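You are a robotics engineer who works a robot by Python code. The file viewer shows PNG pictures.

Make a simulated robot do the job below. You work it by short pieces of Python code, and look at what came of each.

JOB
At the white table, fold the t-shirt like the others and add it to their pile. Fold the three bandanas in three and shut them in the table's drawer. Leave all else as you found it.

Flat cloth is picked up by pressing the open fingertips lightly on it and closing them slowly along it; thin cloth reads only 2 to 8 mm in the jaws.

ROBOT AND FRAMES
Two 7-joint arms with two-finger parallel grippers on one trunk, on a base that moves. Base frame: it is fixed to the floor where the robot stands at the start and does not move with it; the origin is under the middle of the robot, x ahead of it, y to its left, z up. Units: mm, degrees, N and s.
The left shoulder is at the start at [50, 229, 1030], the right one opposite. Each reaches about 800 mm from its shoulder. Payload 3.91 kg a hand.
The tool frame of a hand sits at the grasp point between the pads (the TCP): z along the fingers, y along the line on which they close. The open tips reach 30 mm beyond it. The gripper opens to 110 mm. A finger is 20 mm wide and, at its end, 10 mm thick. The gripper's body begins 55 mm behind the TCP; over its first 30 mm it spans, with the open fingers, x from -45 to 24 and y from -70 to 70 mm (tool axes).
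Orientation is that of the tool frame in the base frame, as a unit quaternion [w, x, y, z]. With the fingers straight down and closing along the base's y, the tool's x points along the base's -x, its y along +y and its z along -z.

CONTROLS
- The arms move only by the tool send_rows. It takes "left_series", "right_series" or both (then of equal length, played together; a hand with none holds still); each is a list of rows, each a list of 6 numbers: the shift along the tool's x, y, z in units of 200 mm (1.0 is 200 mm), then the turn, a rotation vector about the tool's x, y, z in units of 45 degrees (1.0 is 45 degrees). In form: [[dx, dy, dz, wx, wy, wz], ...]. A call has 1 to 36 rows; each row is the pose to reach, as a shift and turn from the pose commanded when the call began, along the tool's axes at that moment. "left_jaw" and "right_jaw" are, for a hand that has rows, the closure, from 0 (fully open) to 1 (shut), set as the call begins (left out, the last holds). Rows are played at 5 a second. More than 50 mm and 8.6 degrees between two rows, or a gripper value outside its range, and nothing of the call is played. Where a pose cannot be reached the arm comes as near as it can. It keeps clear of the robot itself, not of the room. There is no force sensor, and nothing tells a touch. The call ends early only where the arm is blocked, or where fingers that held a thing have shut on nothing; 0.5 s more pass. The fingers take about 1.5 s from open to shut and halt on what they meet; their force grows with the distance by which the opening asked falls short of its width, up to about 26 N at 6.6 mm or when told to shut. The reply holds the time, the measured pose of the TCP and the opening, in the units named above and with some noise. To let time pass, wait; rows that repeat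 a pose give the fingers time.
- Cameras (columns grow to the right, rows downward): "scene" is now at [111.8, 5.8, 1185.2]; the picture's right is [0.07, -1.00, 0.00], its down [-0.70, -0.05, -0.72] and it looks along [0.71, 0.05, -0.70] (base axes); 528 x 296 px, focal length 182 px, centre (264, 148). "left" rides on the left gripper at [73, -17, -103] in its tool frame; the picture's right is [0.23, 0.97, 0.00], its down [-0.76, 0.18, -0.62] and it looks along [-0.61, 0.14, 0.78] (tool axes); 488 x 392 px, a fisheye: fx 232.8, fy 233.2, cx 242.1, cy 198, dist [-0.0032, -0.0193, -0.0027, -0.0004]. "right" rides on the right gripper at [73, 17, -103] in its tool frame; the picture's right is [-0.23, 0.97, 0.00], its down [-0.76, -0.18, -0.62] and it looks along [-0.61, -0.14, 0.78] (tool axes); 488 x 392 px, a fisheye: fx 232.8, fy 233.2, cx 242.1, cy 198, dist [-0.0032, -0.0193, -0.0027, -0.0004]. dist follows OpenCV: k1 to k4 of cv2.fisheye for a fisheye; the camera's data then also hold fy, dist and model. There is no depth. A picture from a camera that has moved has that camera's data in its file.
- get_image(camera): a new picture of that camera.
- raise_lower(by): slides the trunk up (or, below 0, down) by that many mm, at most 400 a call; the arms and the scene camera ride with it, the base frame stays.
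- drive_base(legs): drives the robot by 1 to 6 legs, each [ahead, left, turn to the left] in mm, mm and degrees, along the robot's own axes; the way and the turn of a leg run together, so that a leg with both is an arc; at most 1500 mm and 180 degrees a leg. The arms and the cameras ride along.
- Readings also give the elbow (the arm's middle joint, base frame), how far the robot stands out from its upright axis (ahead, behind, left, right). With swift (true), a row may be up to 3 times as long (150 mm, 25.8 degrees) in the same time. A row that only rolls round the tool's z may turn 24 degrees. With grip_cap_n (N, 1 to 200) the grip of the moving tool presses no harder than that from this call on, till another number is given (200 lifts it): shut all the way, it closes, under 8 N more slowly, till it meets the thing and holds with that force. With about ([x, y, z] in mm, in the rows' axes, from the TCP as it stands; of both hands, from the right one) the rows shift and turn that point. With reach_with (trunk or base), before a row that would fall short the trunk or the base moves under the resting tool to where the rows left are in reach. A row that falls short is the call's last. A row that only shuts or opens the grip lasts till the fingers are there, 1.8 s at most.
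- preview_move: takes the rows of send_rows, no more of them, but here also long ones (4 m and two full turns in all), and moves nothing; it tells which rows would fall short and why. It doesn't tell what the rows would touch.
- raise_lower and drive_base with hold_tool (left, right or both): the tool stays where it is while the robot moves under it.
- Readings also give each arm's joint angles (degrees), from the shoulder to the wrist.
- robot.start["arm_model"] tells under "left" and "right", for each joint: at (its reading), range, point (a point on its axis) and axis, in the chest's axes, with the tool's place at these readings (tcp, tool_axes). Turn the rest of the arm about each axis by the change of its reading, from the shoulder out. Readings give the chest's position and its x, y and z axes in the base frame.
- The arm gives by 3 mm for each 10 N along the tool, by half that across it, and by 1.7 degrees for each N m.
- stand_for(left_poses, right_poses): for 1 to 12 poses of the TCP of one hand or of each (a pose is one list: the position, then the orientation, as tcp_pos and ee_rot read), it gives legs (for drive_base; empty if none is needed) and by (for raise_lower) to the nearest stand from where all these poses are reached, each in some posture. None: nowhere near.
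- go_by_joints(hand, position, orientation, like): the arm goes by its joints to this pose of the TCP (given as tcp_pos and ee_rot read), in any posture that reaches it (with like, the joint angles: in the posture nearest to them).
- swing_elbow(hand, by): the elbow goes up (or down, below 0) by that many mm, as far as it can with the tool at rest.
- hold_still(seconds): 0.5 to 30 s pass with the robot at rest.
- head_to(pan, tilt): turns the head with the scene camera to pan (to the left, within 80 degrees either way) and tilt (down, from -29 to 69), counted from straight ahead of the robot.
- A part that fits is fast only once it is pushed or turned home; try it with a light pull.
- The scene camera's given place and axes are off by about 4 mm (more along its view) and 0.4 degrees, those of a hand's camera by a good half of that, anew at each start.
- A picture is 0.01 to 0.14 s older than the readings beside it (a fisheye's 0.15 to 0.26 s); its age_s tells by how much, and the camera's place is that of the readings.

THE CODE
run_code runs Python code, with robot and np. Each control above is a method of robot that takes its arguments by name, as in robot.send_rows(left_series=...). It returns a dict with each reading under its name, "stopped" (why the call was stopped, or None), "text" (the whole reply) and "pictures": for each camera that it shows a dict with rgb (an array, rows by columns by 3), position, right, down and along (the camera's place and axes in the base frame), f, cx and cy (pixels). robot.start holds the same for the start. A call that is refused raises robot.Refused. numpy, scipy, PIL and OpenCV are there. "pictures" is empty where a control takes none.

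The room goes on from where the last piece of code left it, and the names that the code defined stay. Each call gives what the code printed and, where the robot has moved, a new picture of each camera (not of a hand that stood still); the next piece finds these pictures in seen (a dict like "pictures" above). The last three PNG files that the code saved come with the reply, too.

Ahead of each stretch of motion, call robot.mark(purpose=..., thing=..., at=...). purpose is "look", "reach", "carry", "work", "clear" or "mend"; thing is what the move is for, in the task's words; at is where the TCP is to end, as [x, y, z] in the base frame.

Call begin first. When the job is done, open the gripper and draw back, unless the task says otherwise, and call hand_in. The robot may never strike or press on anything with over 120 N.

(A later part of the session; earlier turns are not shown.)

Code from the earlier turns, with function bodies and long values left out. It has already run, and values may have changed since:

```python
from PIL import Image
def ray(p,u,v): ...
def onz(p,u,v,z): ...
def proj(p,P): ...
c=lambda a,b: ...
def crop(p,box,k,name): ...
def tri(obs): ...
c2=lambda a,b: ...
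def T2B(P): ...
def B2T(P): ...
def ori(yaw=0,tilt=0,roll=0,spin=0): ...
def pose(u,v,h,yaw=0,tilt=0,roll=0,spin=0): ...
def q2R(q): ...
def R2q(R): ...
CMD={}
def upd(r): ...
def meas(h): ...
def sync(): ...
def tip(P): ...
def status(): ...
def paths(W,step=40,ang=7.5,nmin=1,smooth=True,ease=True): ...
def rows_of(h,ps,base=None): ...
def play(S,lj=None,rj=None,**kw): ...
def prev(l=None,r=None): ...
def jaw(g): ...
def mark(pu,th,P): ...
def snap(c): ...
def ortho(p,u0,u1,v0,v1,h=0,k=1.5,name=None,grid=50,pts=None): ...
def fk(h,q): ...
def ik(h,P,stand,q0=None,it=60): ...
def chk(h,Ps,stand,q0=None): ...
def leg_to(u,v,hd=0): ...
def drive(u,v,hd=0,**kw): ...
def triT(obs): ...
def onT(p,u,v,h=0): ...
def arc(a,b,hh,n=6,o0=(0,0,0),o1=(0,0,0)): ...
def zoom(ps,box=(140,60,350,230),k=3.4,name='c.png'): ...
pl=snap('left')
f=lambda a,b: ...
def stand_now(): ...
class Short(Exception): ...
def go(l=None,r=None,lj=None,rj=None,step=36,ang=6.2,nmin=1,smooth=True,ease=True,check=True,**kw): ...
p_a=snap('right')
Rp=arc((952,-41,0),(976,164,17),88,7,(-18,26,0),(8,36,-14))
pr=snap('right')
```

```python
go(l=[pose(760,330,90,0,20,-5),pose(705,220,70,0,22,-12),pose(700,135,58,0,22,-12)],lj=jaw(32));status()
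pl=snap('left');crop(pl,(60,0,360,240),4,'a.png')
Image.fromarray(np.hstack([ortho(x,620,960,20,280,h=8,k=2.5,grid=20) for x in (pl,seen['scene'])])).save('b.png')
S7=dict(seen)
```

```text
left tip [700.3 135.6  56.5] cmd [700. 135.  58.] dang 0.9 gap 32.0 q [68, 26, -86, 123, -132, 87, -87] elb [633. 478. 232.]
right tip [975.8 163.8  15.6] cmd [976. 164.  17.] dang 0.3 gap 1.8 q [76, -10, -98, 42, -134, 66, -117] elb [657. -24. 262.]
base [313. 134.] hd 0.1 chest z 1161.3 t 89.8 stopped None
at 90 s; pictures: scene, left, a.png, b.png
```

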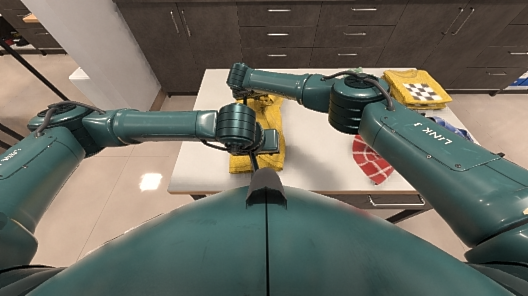

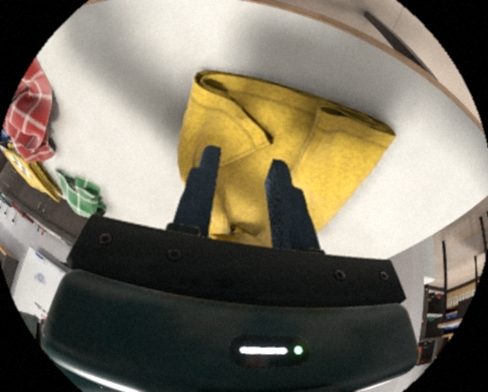

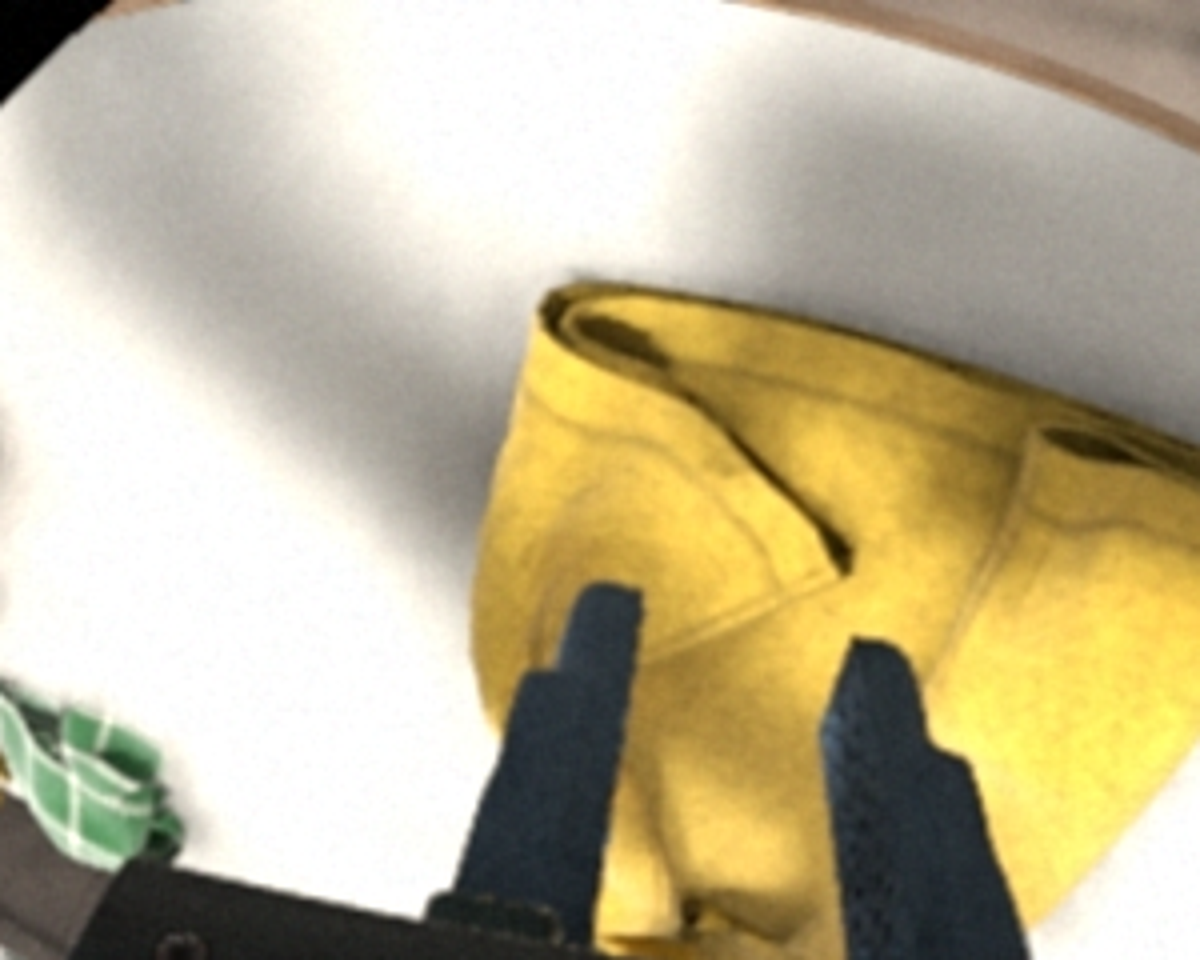

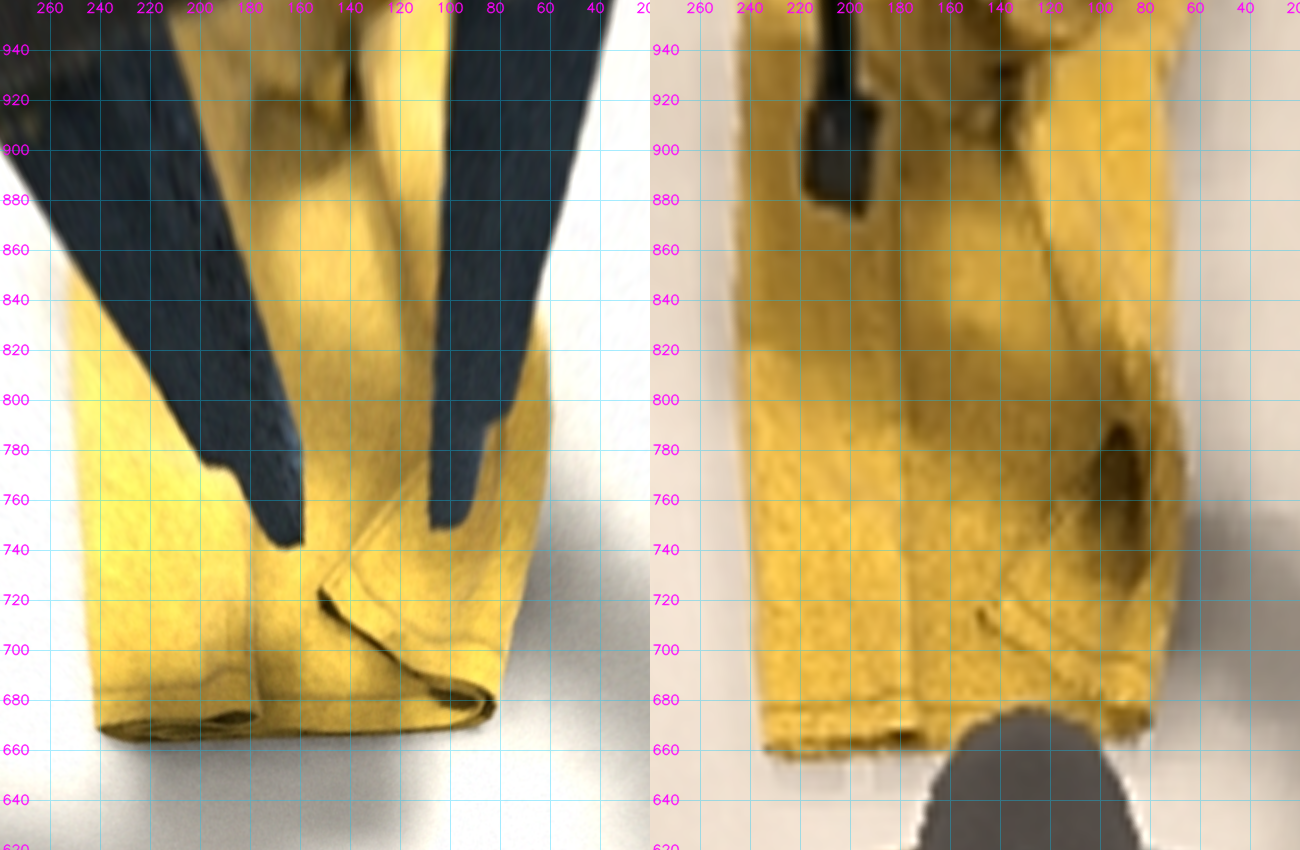

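```python
chk('left',[pose(717,137,7,-85,15)],stand_now())
go(l=[pose(712,140,40,-60,15),pose(716,136,22,-85,12),pose(716,136,7,-85,12)],lj=jaw(44),step=[30,20,10],ang=7);status()
p_a=snap('left');crop(p_a,(100,20,400,240),4,'a.png')
```

```text
left [717. 137.   7.] err 35 [116, 6, -144, 108, -85, 22, -169] elb [655. 428. 421.] wr [703. 206. 224.]
Traceback (most recent call last):
  File "code45", line 3, in <module>
    go(l=[pose(712,140,40,-60,15),pose(716,136,22,-85,12),pose(716,136,7,-85,12)],lj=jaw(44),step=[30,20,10],ang=7);status()
    ~~^^^^^^^^^^^^^^^^^^^^^^^^^^^^^^^^^^^^^^^^^^^^^^^^^^^^^^^^^^^^^^^^^^^^^^^^^^^^^^^^^^^^^^^^^^^^^^^^^^^^^^^^^^^^^
  File "code37", line 15, in go
    raise Short(t['text'])
Short: left hand would fall short: row 12, 13, 14, 15 (row 12: joint 7 at its end (1 is at the shoulder); short by 4.0 mm and 4.0 degrees; another posture of the arm reaches the last pose; with reach_with the robot looks for a place from which the rows are in reach)
at 90 s; pictures: scene
```

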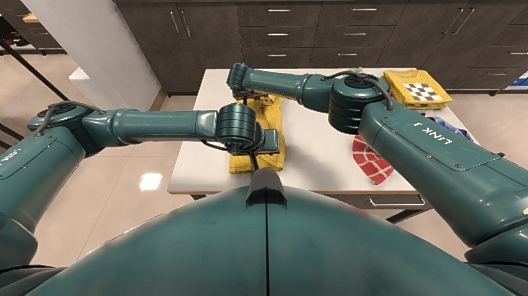

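```python
mark('clear','the t-shirt',pose(950,20,100,0,27))
go(r=[pose(975,170,19,8,36,-14),pose(972,185,22,8,36,-12),pose(962,180,70,6,34,-6),pose(945,40,100,0,27)],rj=jaw(18),step=[4,12,28,36],grip_cap_n=200)
mark('mend','the t-shirt',pose(716,136,7,88,-10))
go(l=[pose(712,138,45,60,0),pose(716,136,24,88,-10),pose(716,136,7,88,-10)],lj=jaw(44),step=[30,20,10],ang=7);status()
p_a=snap('left');crop(p_a,(100,20,400,240),4,'a.png')
pr=snap('right');crop(pr,(150,0,450,220),4,'b.png')
```

```text
left tip [715.6 136.5   5.8] cmd [716. 136.   7.] dang 0.8 gap 44.0 q [59, 21, -74, 101, -115, 90, -17] elb [621. 454. 188.]
right tip [945.2  39.5  98.2] cmd [945.  40. 100.] dang 0.1 gap 17.8 q [82, 22, -86, 77, -120, 75, -122] elb [ 656. -194.  298.]
base [313. 134.] hd 0.1 chest z 1161.3 t 96.2 stopped None
at 96 s; pictures: scene, right, left, a.png, b.png
```

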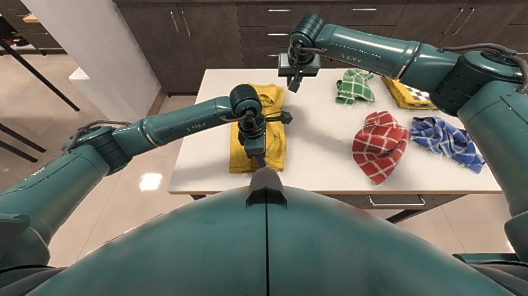

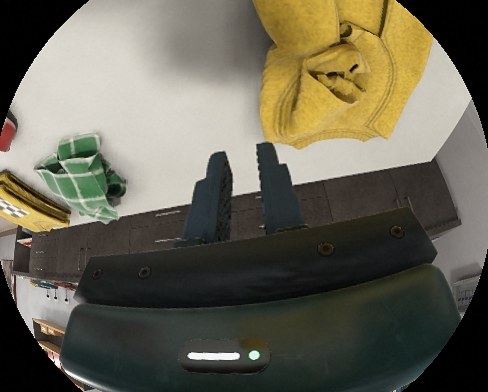

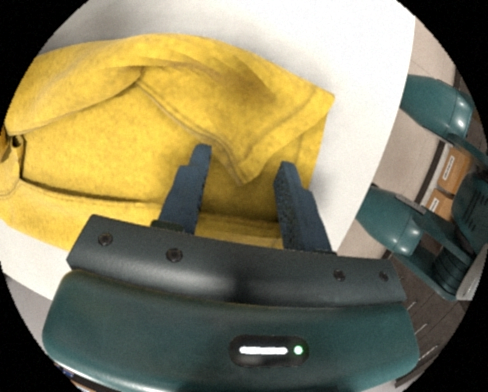

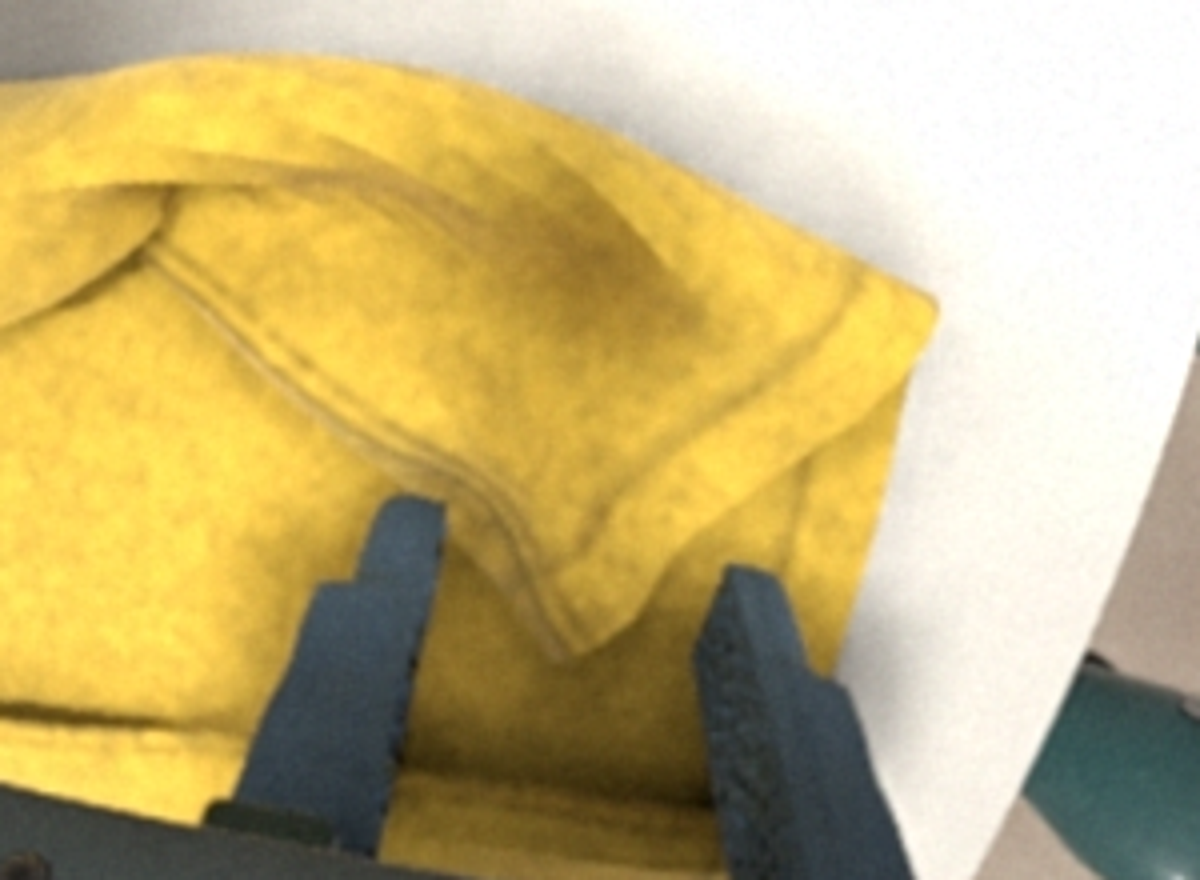

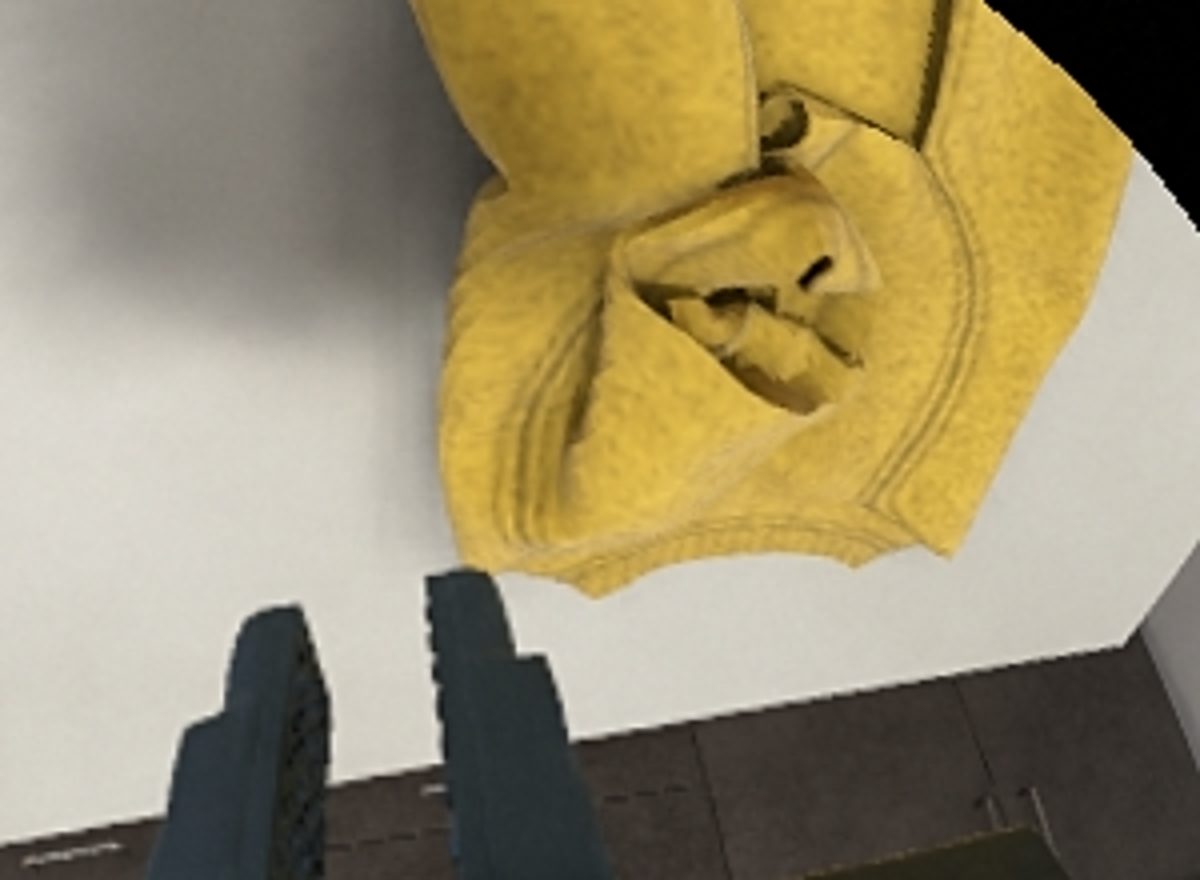

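```python
mark('mend','the t-shirt',pose(660,137,10,105,-10))
go(l=[CMD['left']]*3,r=[pose(1000,70,60,0,28,15),pose(1020,80,30,0,30,20),pose(1020,80,3,0,30,20)],lj=1,rj=1,step=[30,20,12],grip_cap_n=15);status()
p_a=snap('left');p_b=snap('right');zoom([p_a,p_b],box=(100,0,380,220),k=2.6)
```

```text
left tip [715.3 136.5   6.2] cmd [716. 136.   7.] dang 0.8 gap 2.2 q [59, 21, -74, 101, -115, 90, -17] elb [621. 454. 188.]
right tip [1020.3   79.4    3. ] cmd [1020.   80.    3.] dang 0.2 gap 0.0 q [70, 10, -78, 43, -106, 46, -156] elb [ 655. -133.  235.]
base [313. 134.] hd 0.1 chest z 1161.3 t 98.1 stopped None
at 98 s; pictures: scene, right, left, c.png
```

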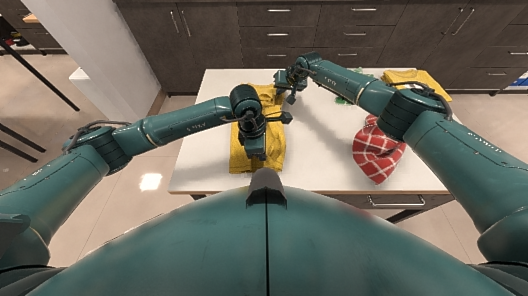

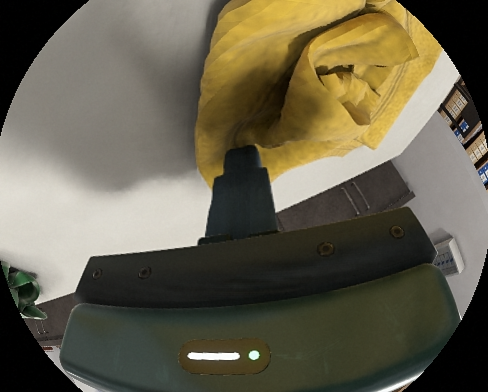

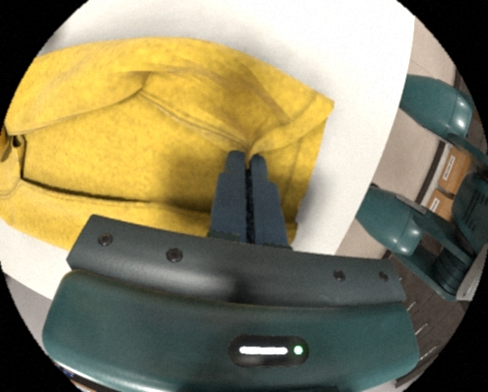

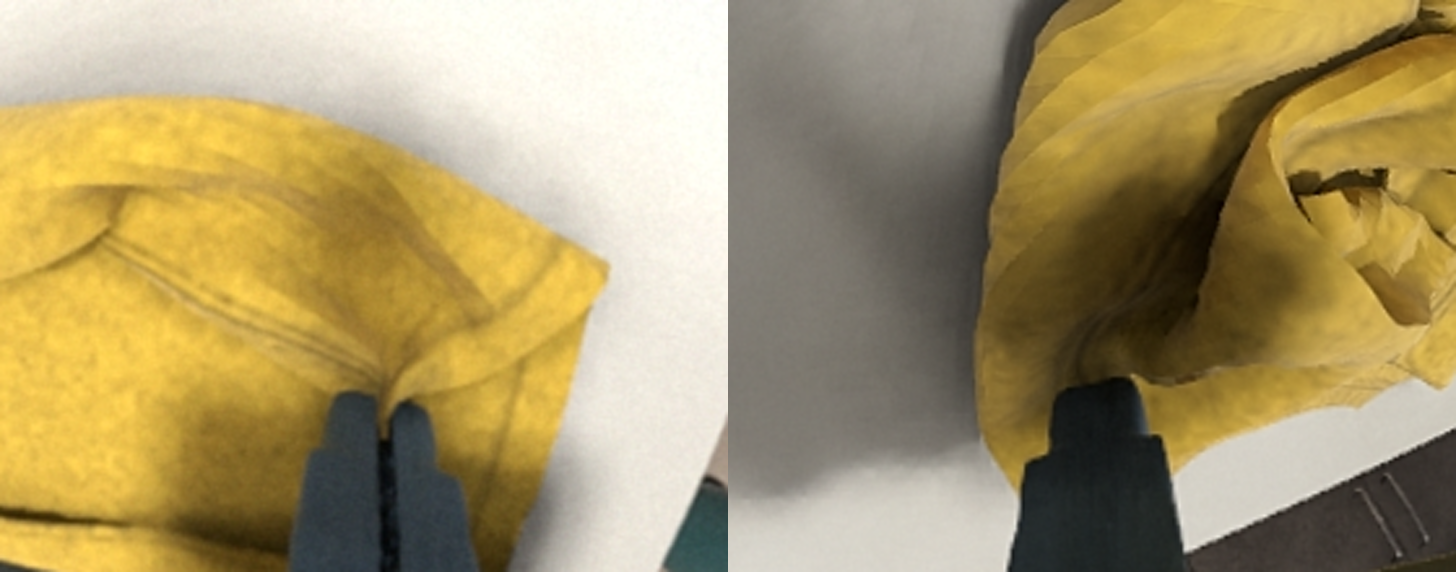

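```python
go(l=[pose(708,137,16,92,-10),pose(675,138,16,108,-10),pose(654,138,10,118,-10)],r=[pose(1020,80,0,0,30,20)]*3,step=14);status()
p_a=snap('left');p_b=snap('right');zoom([p_a,p_b],box=(0,0,400,230),k=1.8)
ortho(snap('scene'),620,1120,-20,280,h=4,k=2,grid=20,name='b.png')
```

```text
left tip [653.4 138.9   9.4] cmd [654. 138.  10.] dang 0.8 gap 2.3 q [52, 22, -74, 117, -126, 96, 24] elb [600. 461. 161.]
right tip [1020.6   79.6    2.6] cmd [1020.   80.    0.] dang 0.5 gap 0.0 q [70, 10, -78, 42, -106, 45, -156] elb [ 655. -132.  234.]
base [313. 134.] hd 0.1 chest z 1161.2 t 100.0 stopped None
at 100 s; pictures: scene, left, c.png, b.png
```

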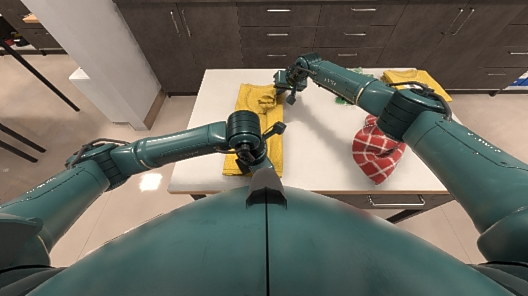

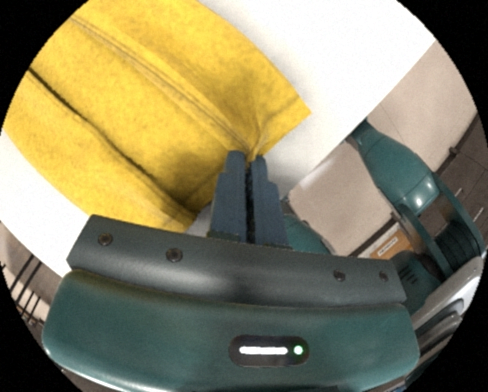

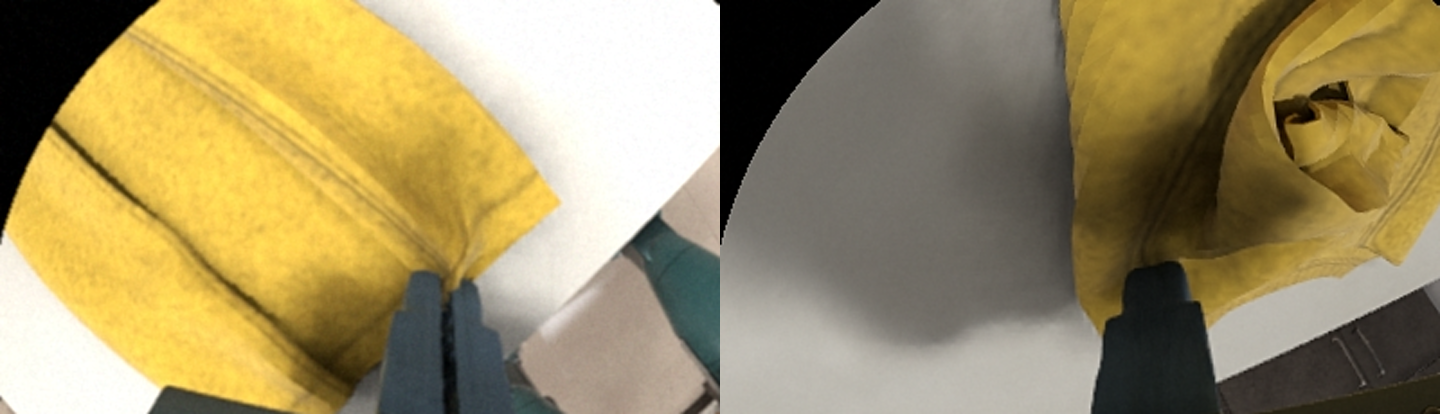

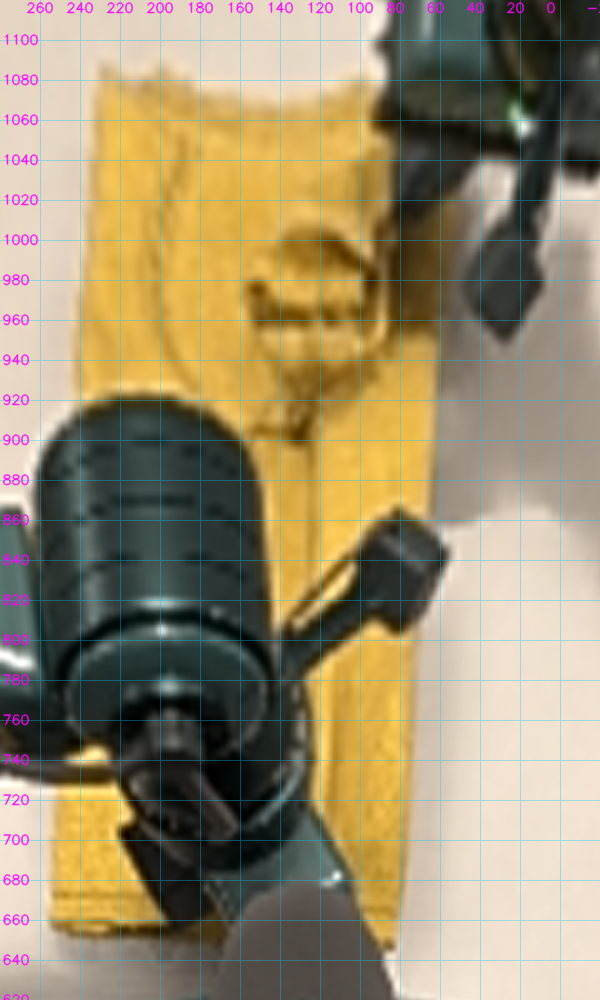

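```python
chk('right',[pose(975,70,4,-14,26,36)],stand_now())
chk('left',[pose(962,104,14,8,28,-34),pose(970,215,14,6,28,-15)],stand_now(),q0=[70,20,-80,70,-110,60,-130])
mark('mend','the t-shirt',pose(962,104,14,8,28,-34))
go(l=[pose(654,139,16,118,-10),pose(660,145,45,112,-6)],r=[pose(1018,79,14,0,30,20),pose(1000,72,28,-6,28,26)],lj=jaw(16),step=[5,20],grip_cap_n=200)
go(l=[pose(760,190,100,60,12,-8),pose(900,150,100,18,26,-26),pose(960,104,62,8,28,-34)],r=[pose(978,70,24,-14,26,36),pose(975,70,5,-14,26,36),pose(975,70,3,-14,26,36)],lj=1,ang=7);status()
p_a=snap('left');p_b=snap('right');zoom([p_a,p_b],box=(100,0,400,230),k=2.4)
```

```text
right [975.  70.   4.] err 0 [63, 25, -75, 65, -107, 40, -140] elb [ 624. -207.  210.] wr [868. -37. 164.]
left [962. 104.  14.] err 0 [65, 14, -77, 62, -114, 41, -134] elb [643. 418. 213.] wr [860. 214. 175.]
left [970. 215.  14.] err 0 [71, 22, -82, 67, -120, 55, -127] elb [642. 459. 242.] wr [865. 261. 202.]
left tip [959.8 105.1  58. ] cmd [960. 104.  62.] dang 0.6 gap 0.0 q [74, 17, -85, 68, -109, 42, -127] elb [656. 433. 255.]
right tip [975.3  69.4   4.4] cmd [975.  70.   3.] dang 0.3 gap 0.0 q [62, 24, -73, 65, -108, 41, -140] elb [ 623. -205.  206.]
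base [313. 134.] hd 0.1 chest z 1160.8 t 105.9 stopped None
at 106 s; pictures: scene, right, left, c.png
```

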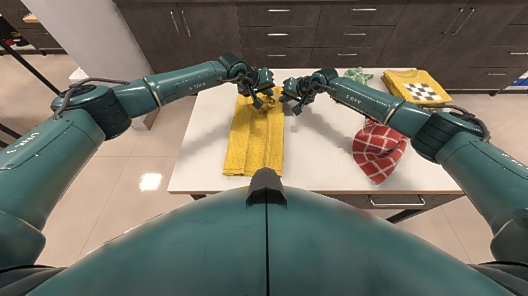

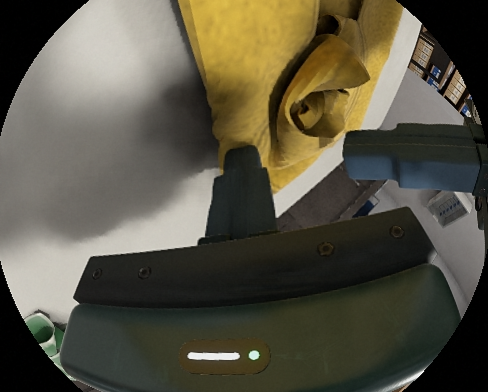

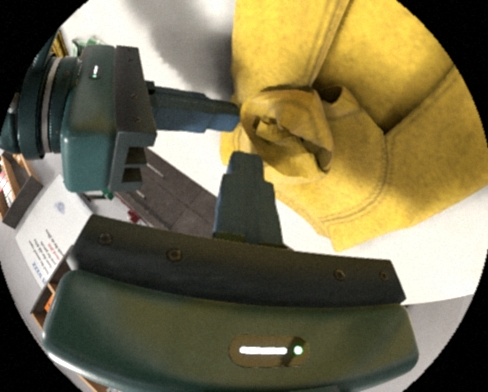

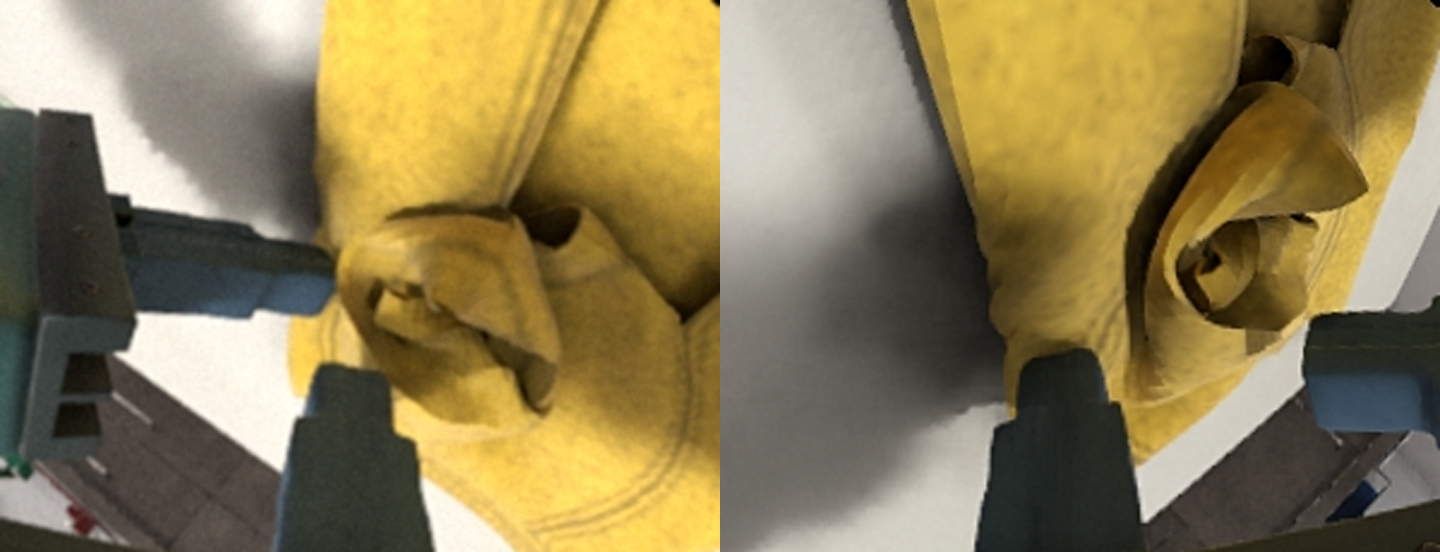

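```python
go(l=[pose(962,99,40,8,28,-34),pose(962,100,21,8,28,-34),pose(963,125,18,8,28,-28),pose(966,165,16,7,28,-18),pose(970,222,15,6,28,-10),pose(968,230,50,5,28,-6),pose(945,190,100,0,26,0)],step=[15,10,12,15,18,25,36]);status()
p_a=snap('left');p_b=snap('right');zoom([p_a,p_b],box=(100,0,400,230),k=2.4)
ortho(p_a,820,1120,20,280,h=10,k=3,grid=20,name='b.png')
```

```text
left tip [944.9 190.6  97.3] cmd [945. 190. 100.] dang 0.6 gap 0.0 q [87, 16, -94, 72, -114, 72, -119] elb [669. 427. 321.]
right tip [974.9  69.6   2. ] cmd [975.  70.   3.] dang 0.2 gap 0.0 q [62, 24, -73, 65, -108, 41, -140] elb [ 623. -205.  205.]
base [313. 134.] hd 0.1 chest z 1160.6 t 109.1 stopped None
at 109 s; pictures: scene, left, c.png, b.png
```

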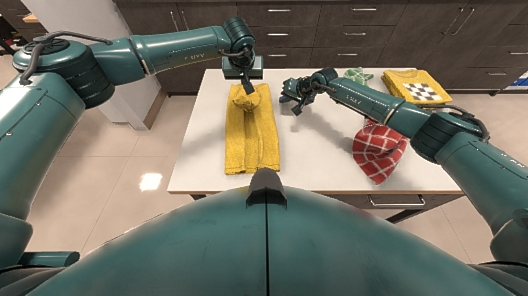

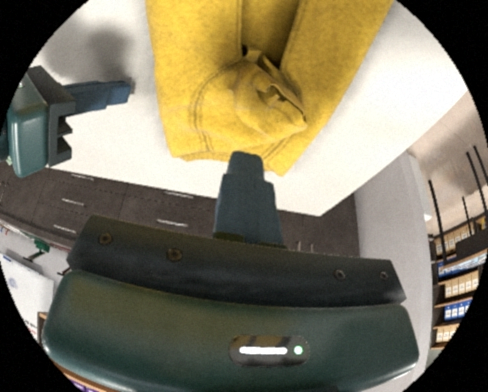

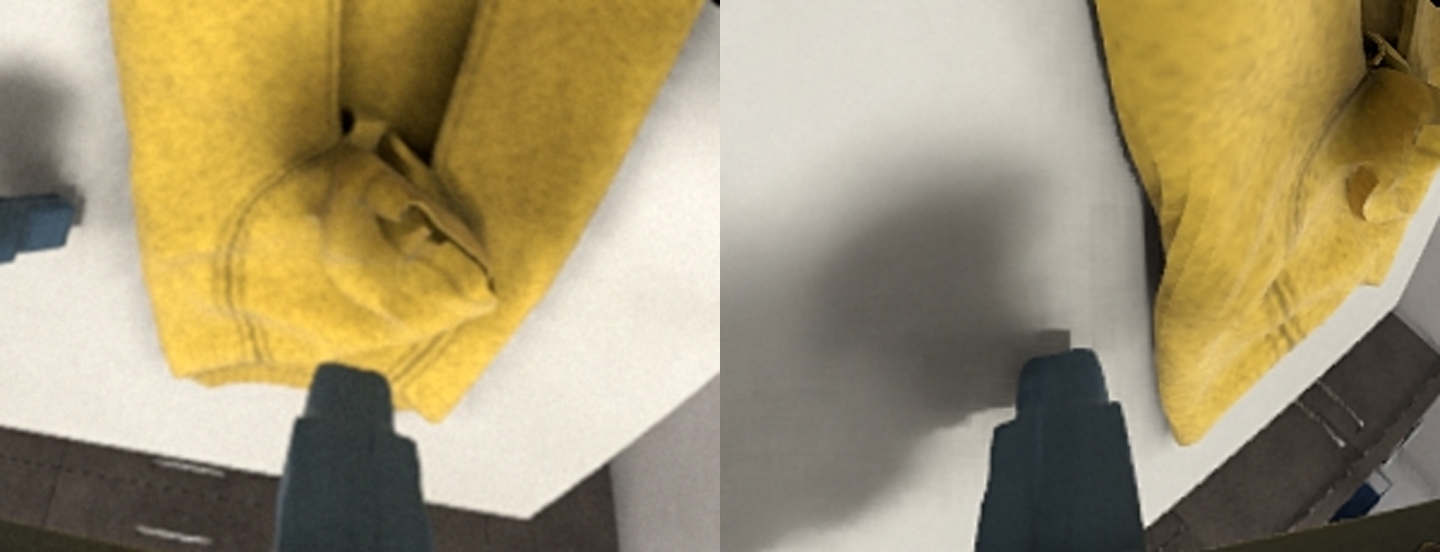

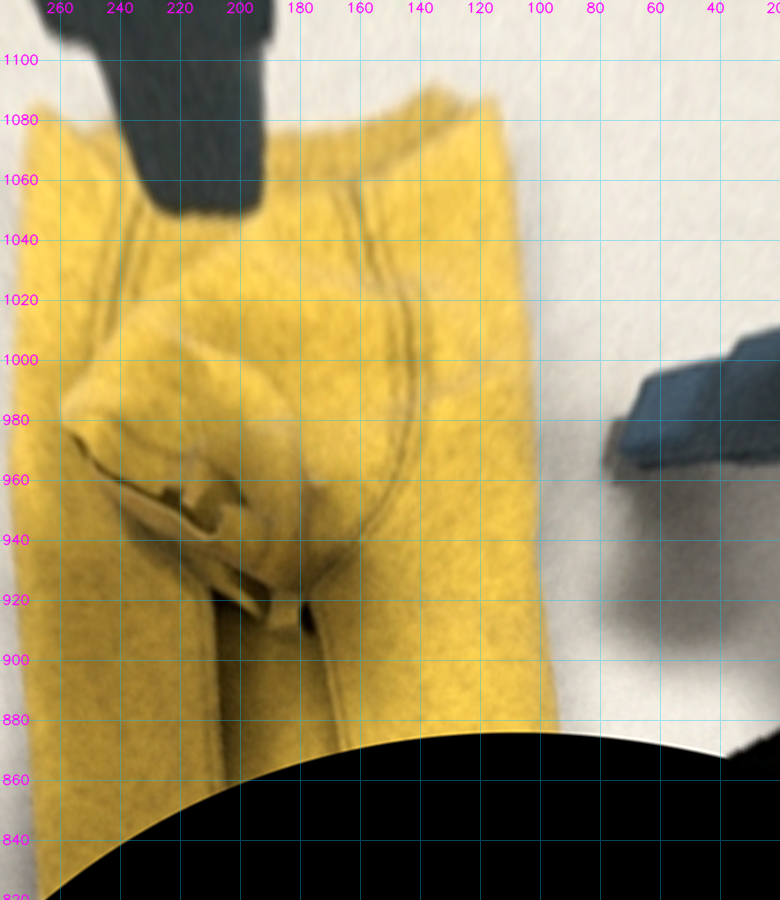

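```python
ortho(snap('scene'),620,1120,20,320,h=4,k=2,grid=20,name='b.png')
sn=stand_now()
chk('left',[pose(682,228,3,90,-20),pose(600,228,215,90,-20),pose(865,228,25,90,-20,0)],sn,q0=[59,21,-74,101,-115,90,-17])
chk('right',[pose(682,112,3,-90,-20),pose(600,112,215,-90,-20),pose(865,112,25,-90,-20,0)],sn,q0=[59,21,-74,101,-115,90,-17])
mark('reach','the t-shirt',pose(682,228,3,90,-20))
go(l=[pose(900,230,110,20,15),pose(760,235,85,65,-8),pose(684,228,45,90,-20)],r=[pose(940,40,60,-20,18,25),pose(770,85,80,-65,-8,5),pose(684,112,45,-90,-20)],lj=jaw(46),rj=jaw(46),ang=7);status()
Image.fromarray(np.hstack([ortho(snap(x),600,900,30,320,h=5,k=2.3,grid=20) for x in ('left','right')])).save('a.png')
```

```text
left [682. 228.   3.] err 0 [49, 45, -68, 118, -110, 77, -25] elb [543. 569. 191.] wr [682. 303. 210.]
left [600. 228. 215.] err 0 [72, 44, -50, 137, -79, 98, 2] elb [590. 567. 277.] wr [600. 303. 422.]
left [865. 228.  25.] err 0 [63, 25, -63, 72, -103, 83, -51] elb [623. 480. 212.] wr [865. 303. 232.]
right [682. 112.   3.] err 0 [51, 32, -71, 114, -115, 80, -17] elb [ 581. -244.  171.] wr [682.  37. 210.]
right [600. 112. 215.] err 0 [72, 25, -53, 132, -87, 103, 12] elb [ 641. -213.  260.] wr [600.  37. 422.]
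right [865. 112.  25.] err 0 [63, 16, -63, 68, -107, 82, -46] elb [ 639. -161.  209.] wr [865.  37. 232.]
left tip [683.9 228.8  44.7] cmd [684. 228.  45.] dang 0.6 gap 46.4 q [68, 48, -82, 121, -100, 72, -19] elb [571. 581. 257.]
right tip [684.1 111.4  43.9] cmd [684. 112.  45.] dang 0.2 gap 46.2 q [58, 32, -71, 116, -109, 82, -14] elb [ 596. -246.  197.]
base [313. 134.] hd 0.1 chest z 1160.6 t 113.1 stopped None
at 113 s; pictures: scene, right, left, b.png, a.png
```

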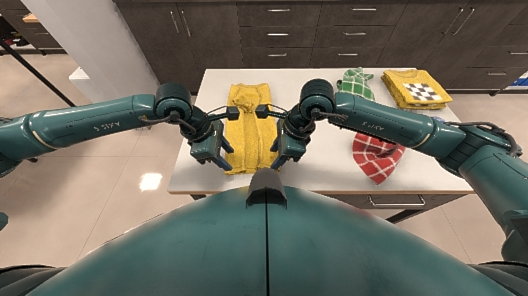

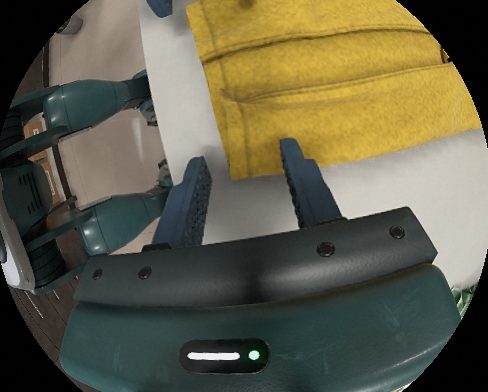

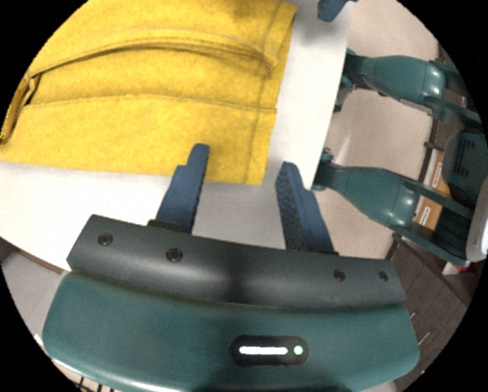

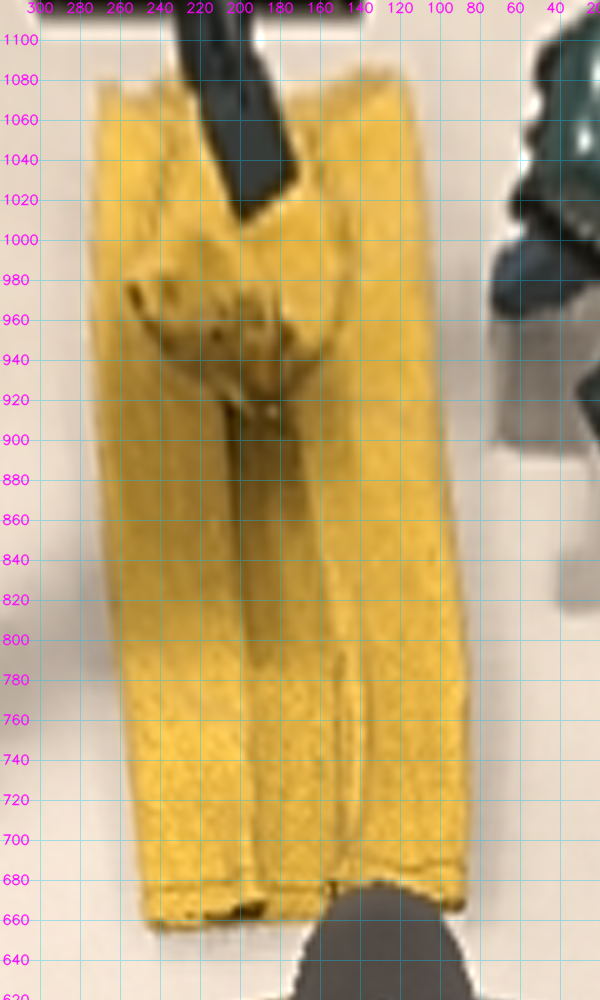

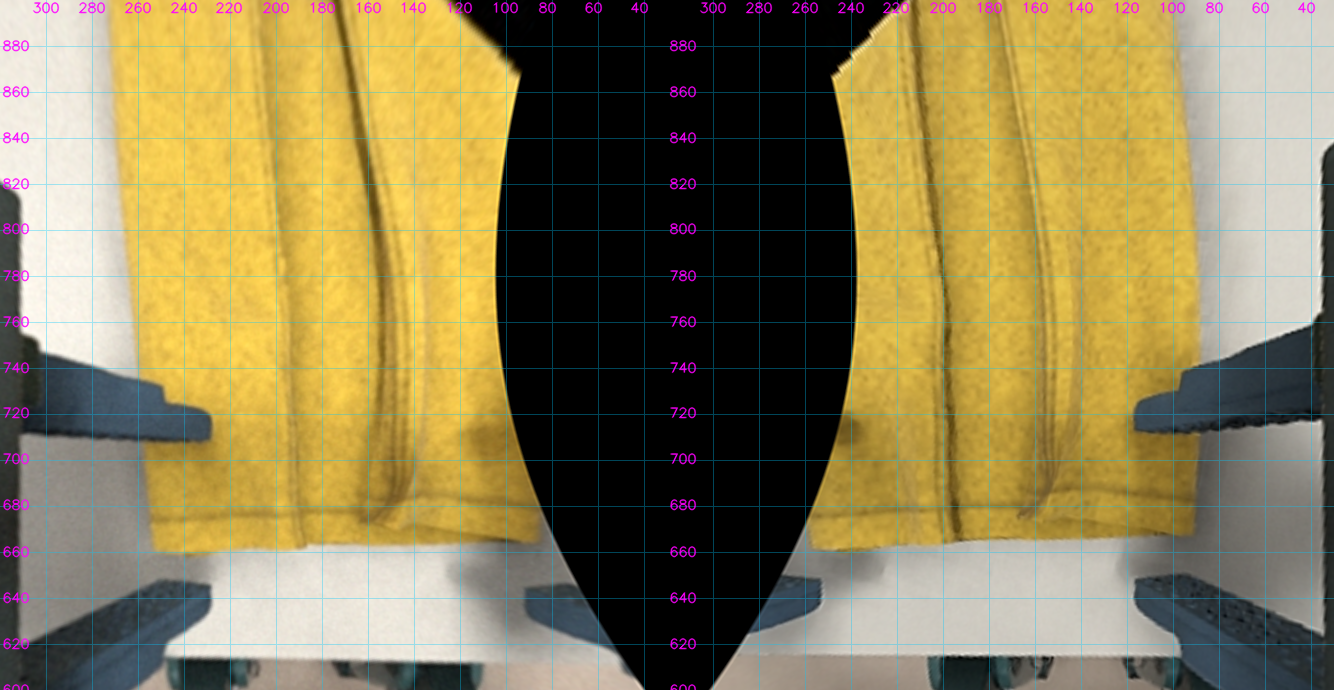

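```python
go(l=[pose(691,224,22,90,-20),pose(691,224,2.5,90,-20)],r=[pose(700,120,22,-90,-20),pose(700,120,-0.5,-90,-20)],step=[20,10]);status()
def press_fix(hs,want=3.0):
    "set the command so that each hand presses by about want mm"
    out={}
    for h in hs:
        d=meas(h)[0][2]-CMD[h][0][2]
        dz=(d-want) if d>0.3 else -(want+1)
        out[h]=(CMD[h][0]+[0,0,dz if abs(dz)>1.2 else 0],CMD[h][1])
    return out
o=press_fix(['left','right']);print({h:tip(o[h]) for h in o})
```

```text
left tip [690.5 224.4   6.9] cmd [691.  224.    2.5] dang 0.5 gap 46.6 q [64, 46, -84, 116, -104, 68, -22] elb [572. 572. 239.]
right tip [699.9 120.    3.1] cmd [700.  120.   -0.5] dang 0.3 gap 46.3 q [55, 30, -73, 109, -113, 78, -18] elb [ 593. -236.  182.]
base [313. 134.] hd 0.1 chest z 1161.3 t 114.3 stopped None
{'left': array([691., 224.,   4.]), 'right': array([700. , 120. ,  -0.5])}
at 114 s; pictures: scene, right, left
```

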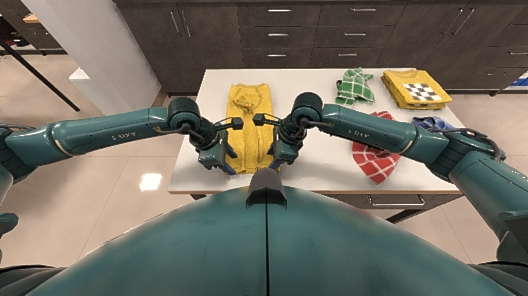

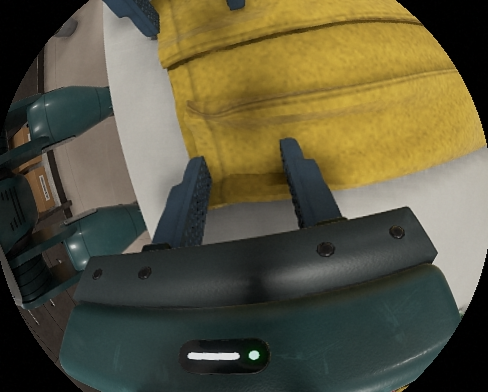

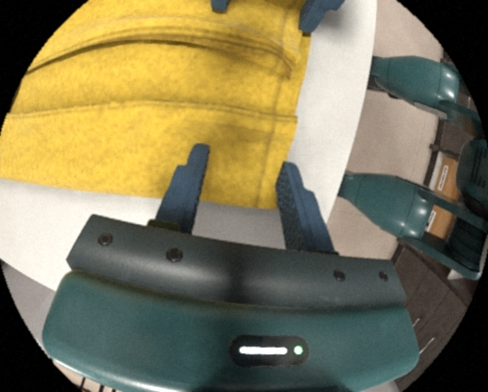

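```python
mark('work','the t-shirt',o['left'])
go(l=o['left'],r=o['right'],lj=1,rj=1,nmin=2,grip_cap_n=7.5);status()
zoom([snap('left'),snap('right')],box=(110,20,380,230),k=2.6)
```

```text
left tip [691.1 224.2   7.2] cmd [691. 224.   4.] dang 0.7 gap 12.2 q [64, 46, -84, 116, -104, 69, -22] elb [573. 572. 239.]
right tip [700.3 120.3   3. ] cmd [700.  120.   -0.5] dang 0.4 gap 10.8 q [55, 30, -73, 109, -113, 78, -18] elb [ 593. -236.  181.]
base [313. 134.] hd 0.1 chest z 1160.9 t 118.1 stopped None
at 118 s; pictures: scene, right, left, c.png
```

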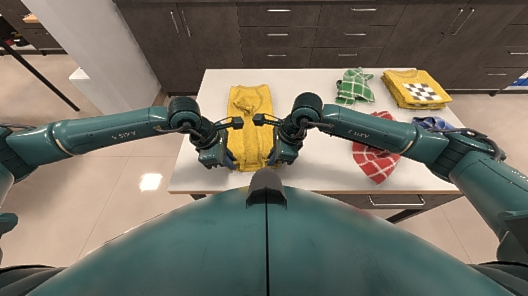

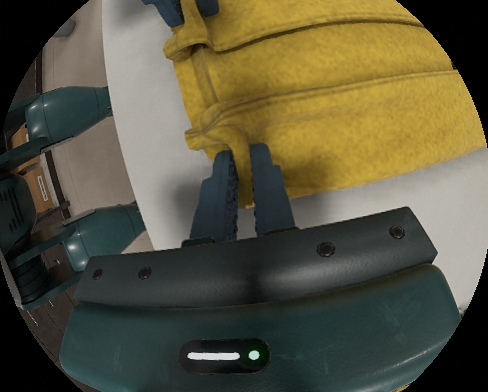

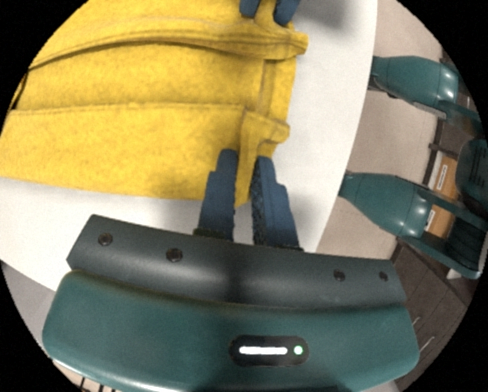

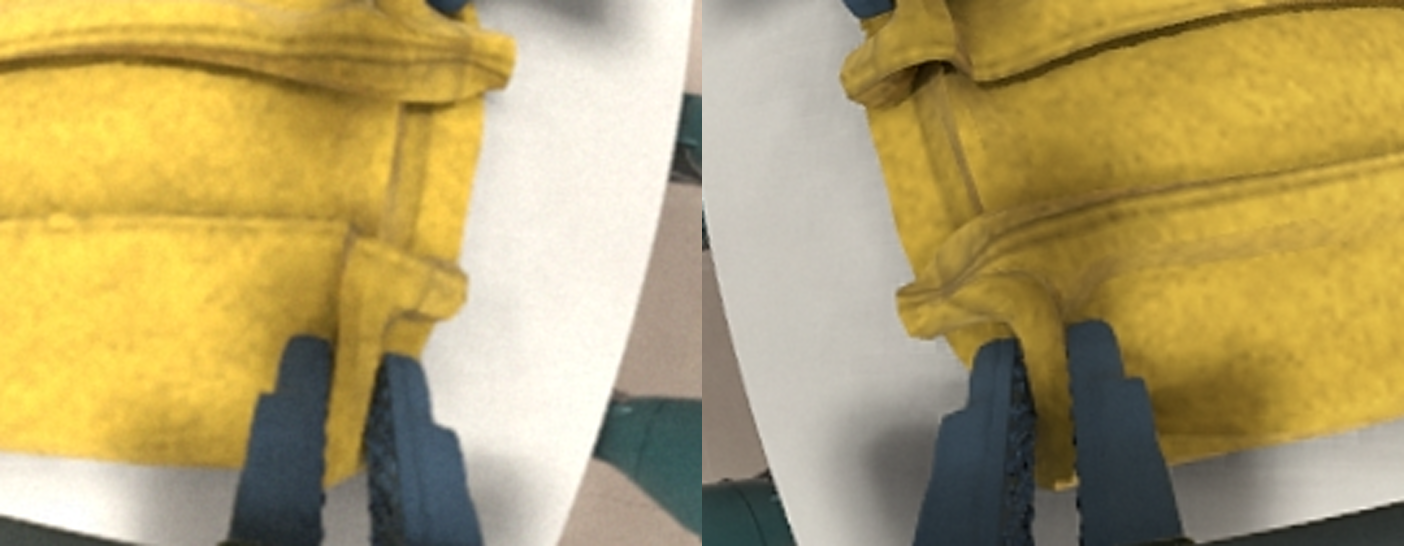

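```python
def both(u,h,roll=0,c=172,half=52,tl=-20,dz=-3): return pose(u,c+half,h,90,tl,roll),pose(u,c-half,h+dz,-90,tl,-roll)
W=[both(685,30,-4),both(645,100,-10),both(610,165,-8),both(592,200,0)]
mark('work','the t-shirt',W[-1][0])
go(l=[w[0] for w in W],r=[w[1] for w in W],lj=1,rj=1,step=25,grip_cap_n=22);status()
Image.fromarray(np.hstack([ortho(snap(x),560,1000,30,320,h=8,k=1.6,grid=20) for x in ('left','right','scene')])).save('a.png')
```

```text
left tip [592.9 222.  201.1] cmd [592. 224. 200.] dang 0.9 gap 7.4 q [84, 49, -66, 139, -78, 86, 2] elb [582. 584. 324.]
right tip [592.4 119.2 196.1] cmd [592. 120. 197.] dang 0.1 gap 6.2 q [73, 26, -59, 134, -90, 98, 13] elb [ 640. -218.  265.]
base [313. 134.] hd 0.1 chest z 1162.1 t 120.6 stopped None
at 121 s; pictures: scene, right, left, a.png
```

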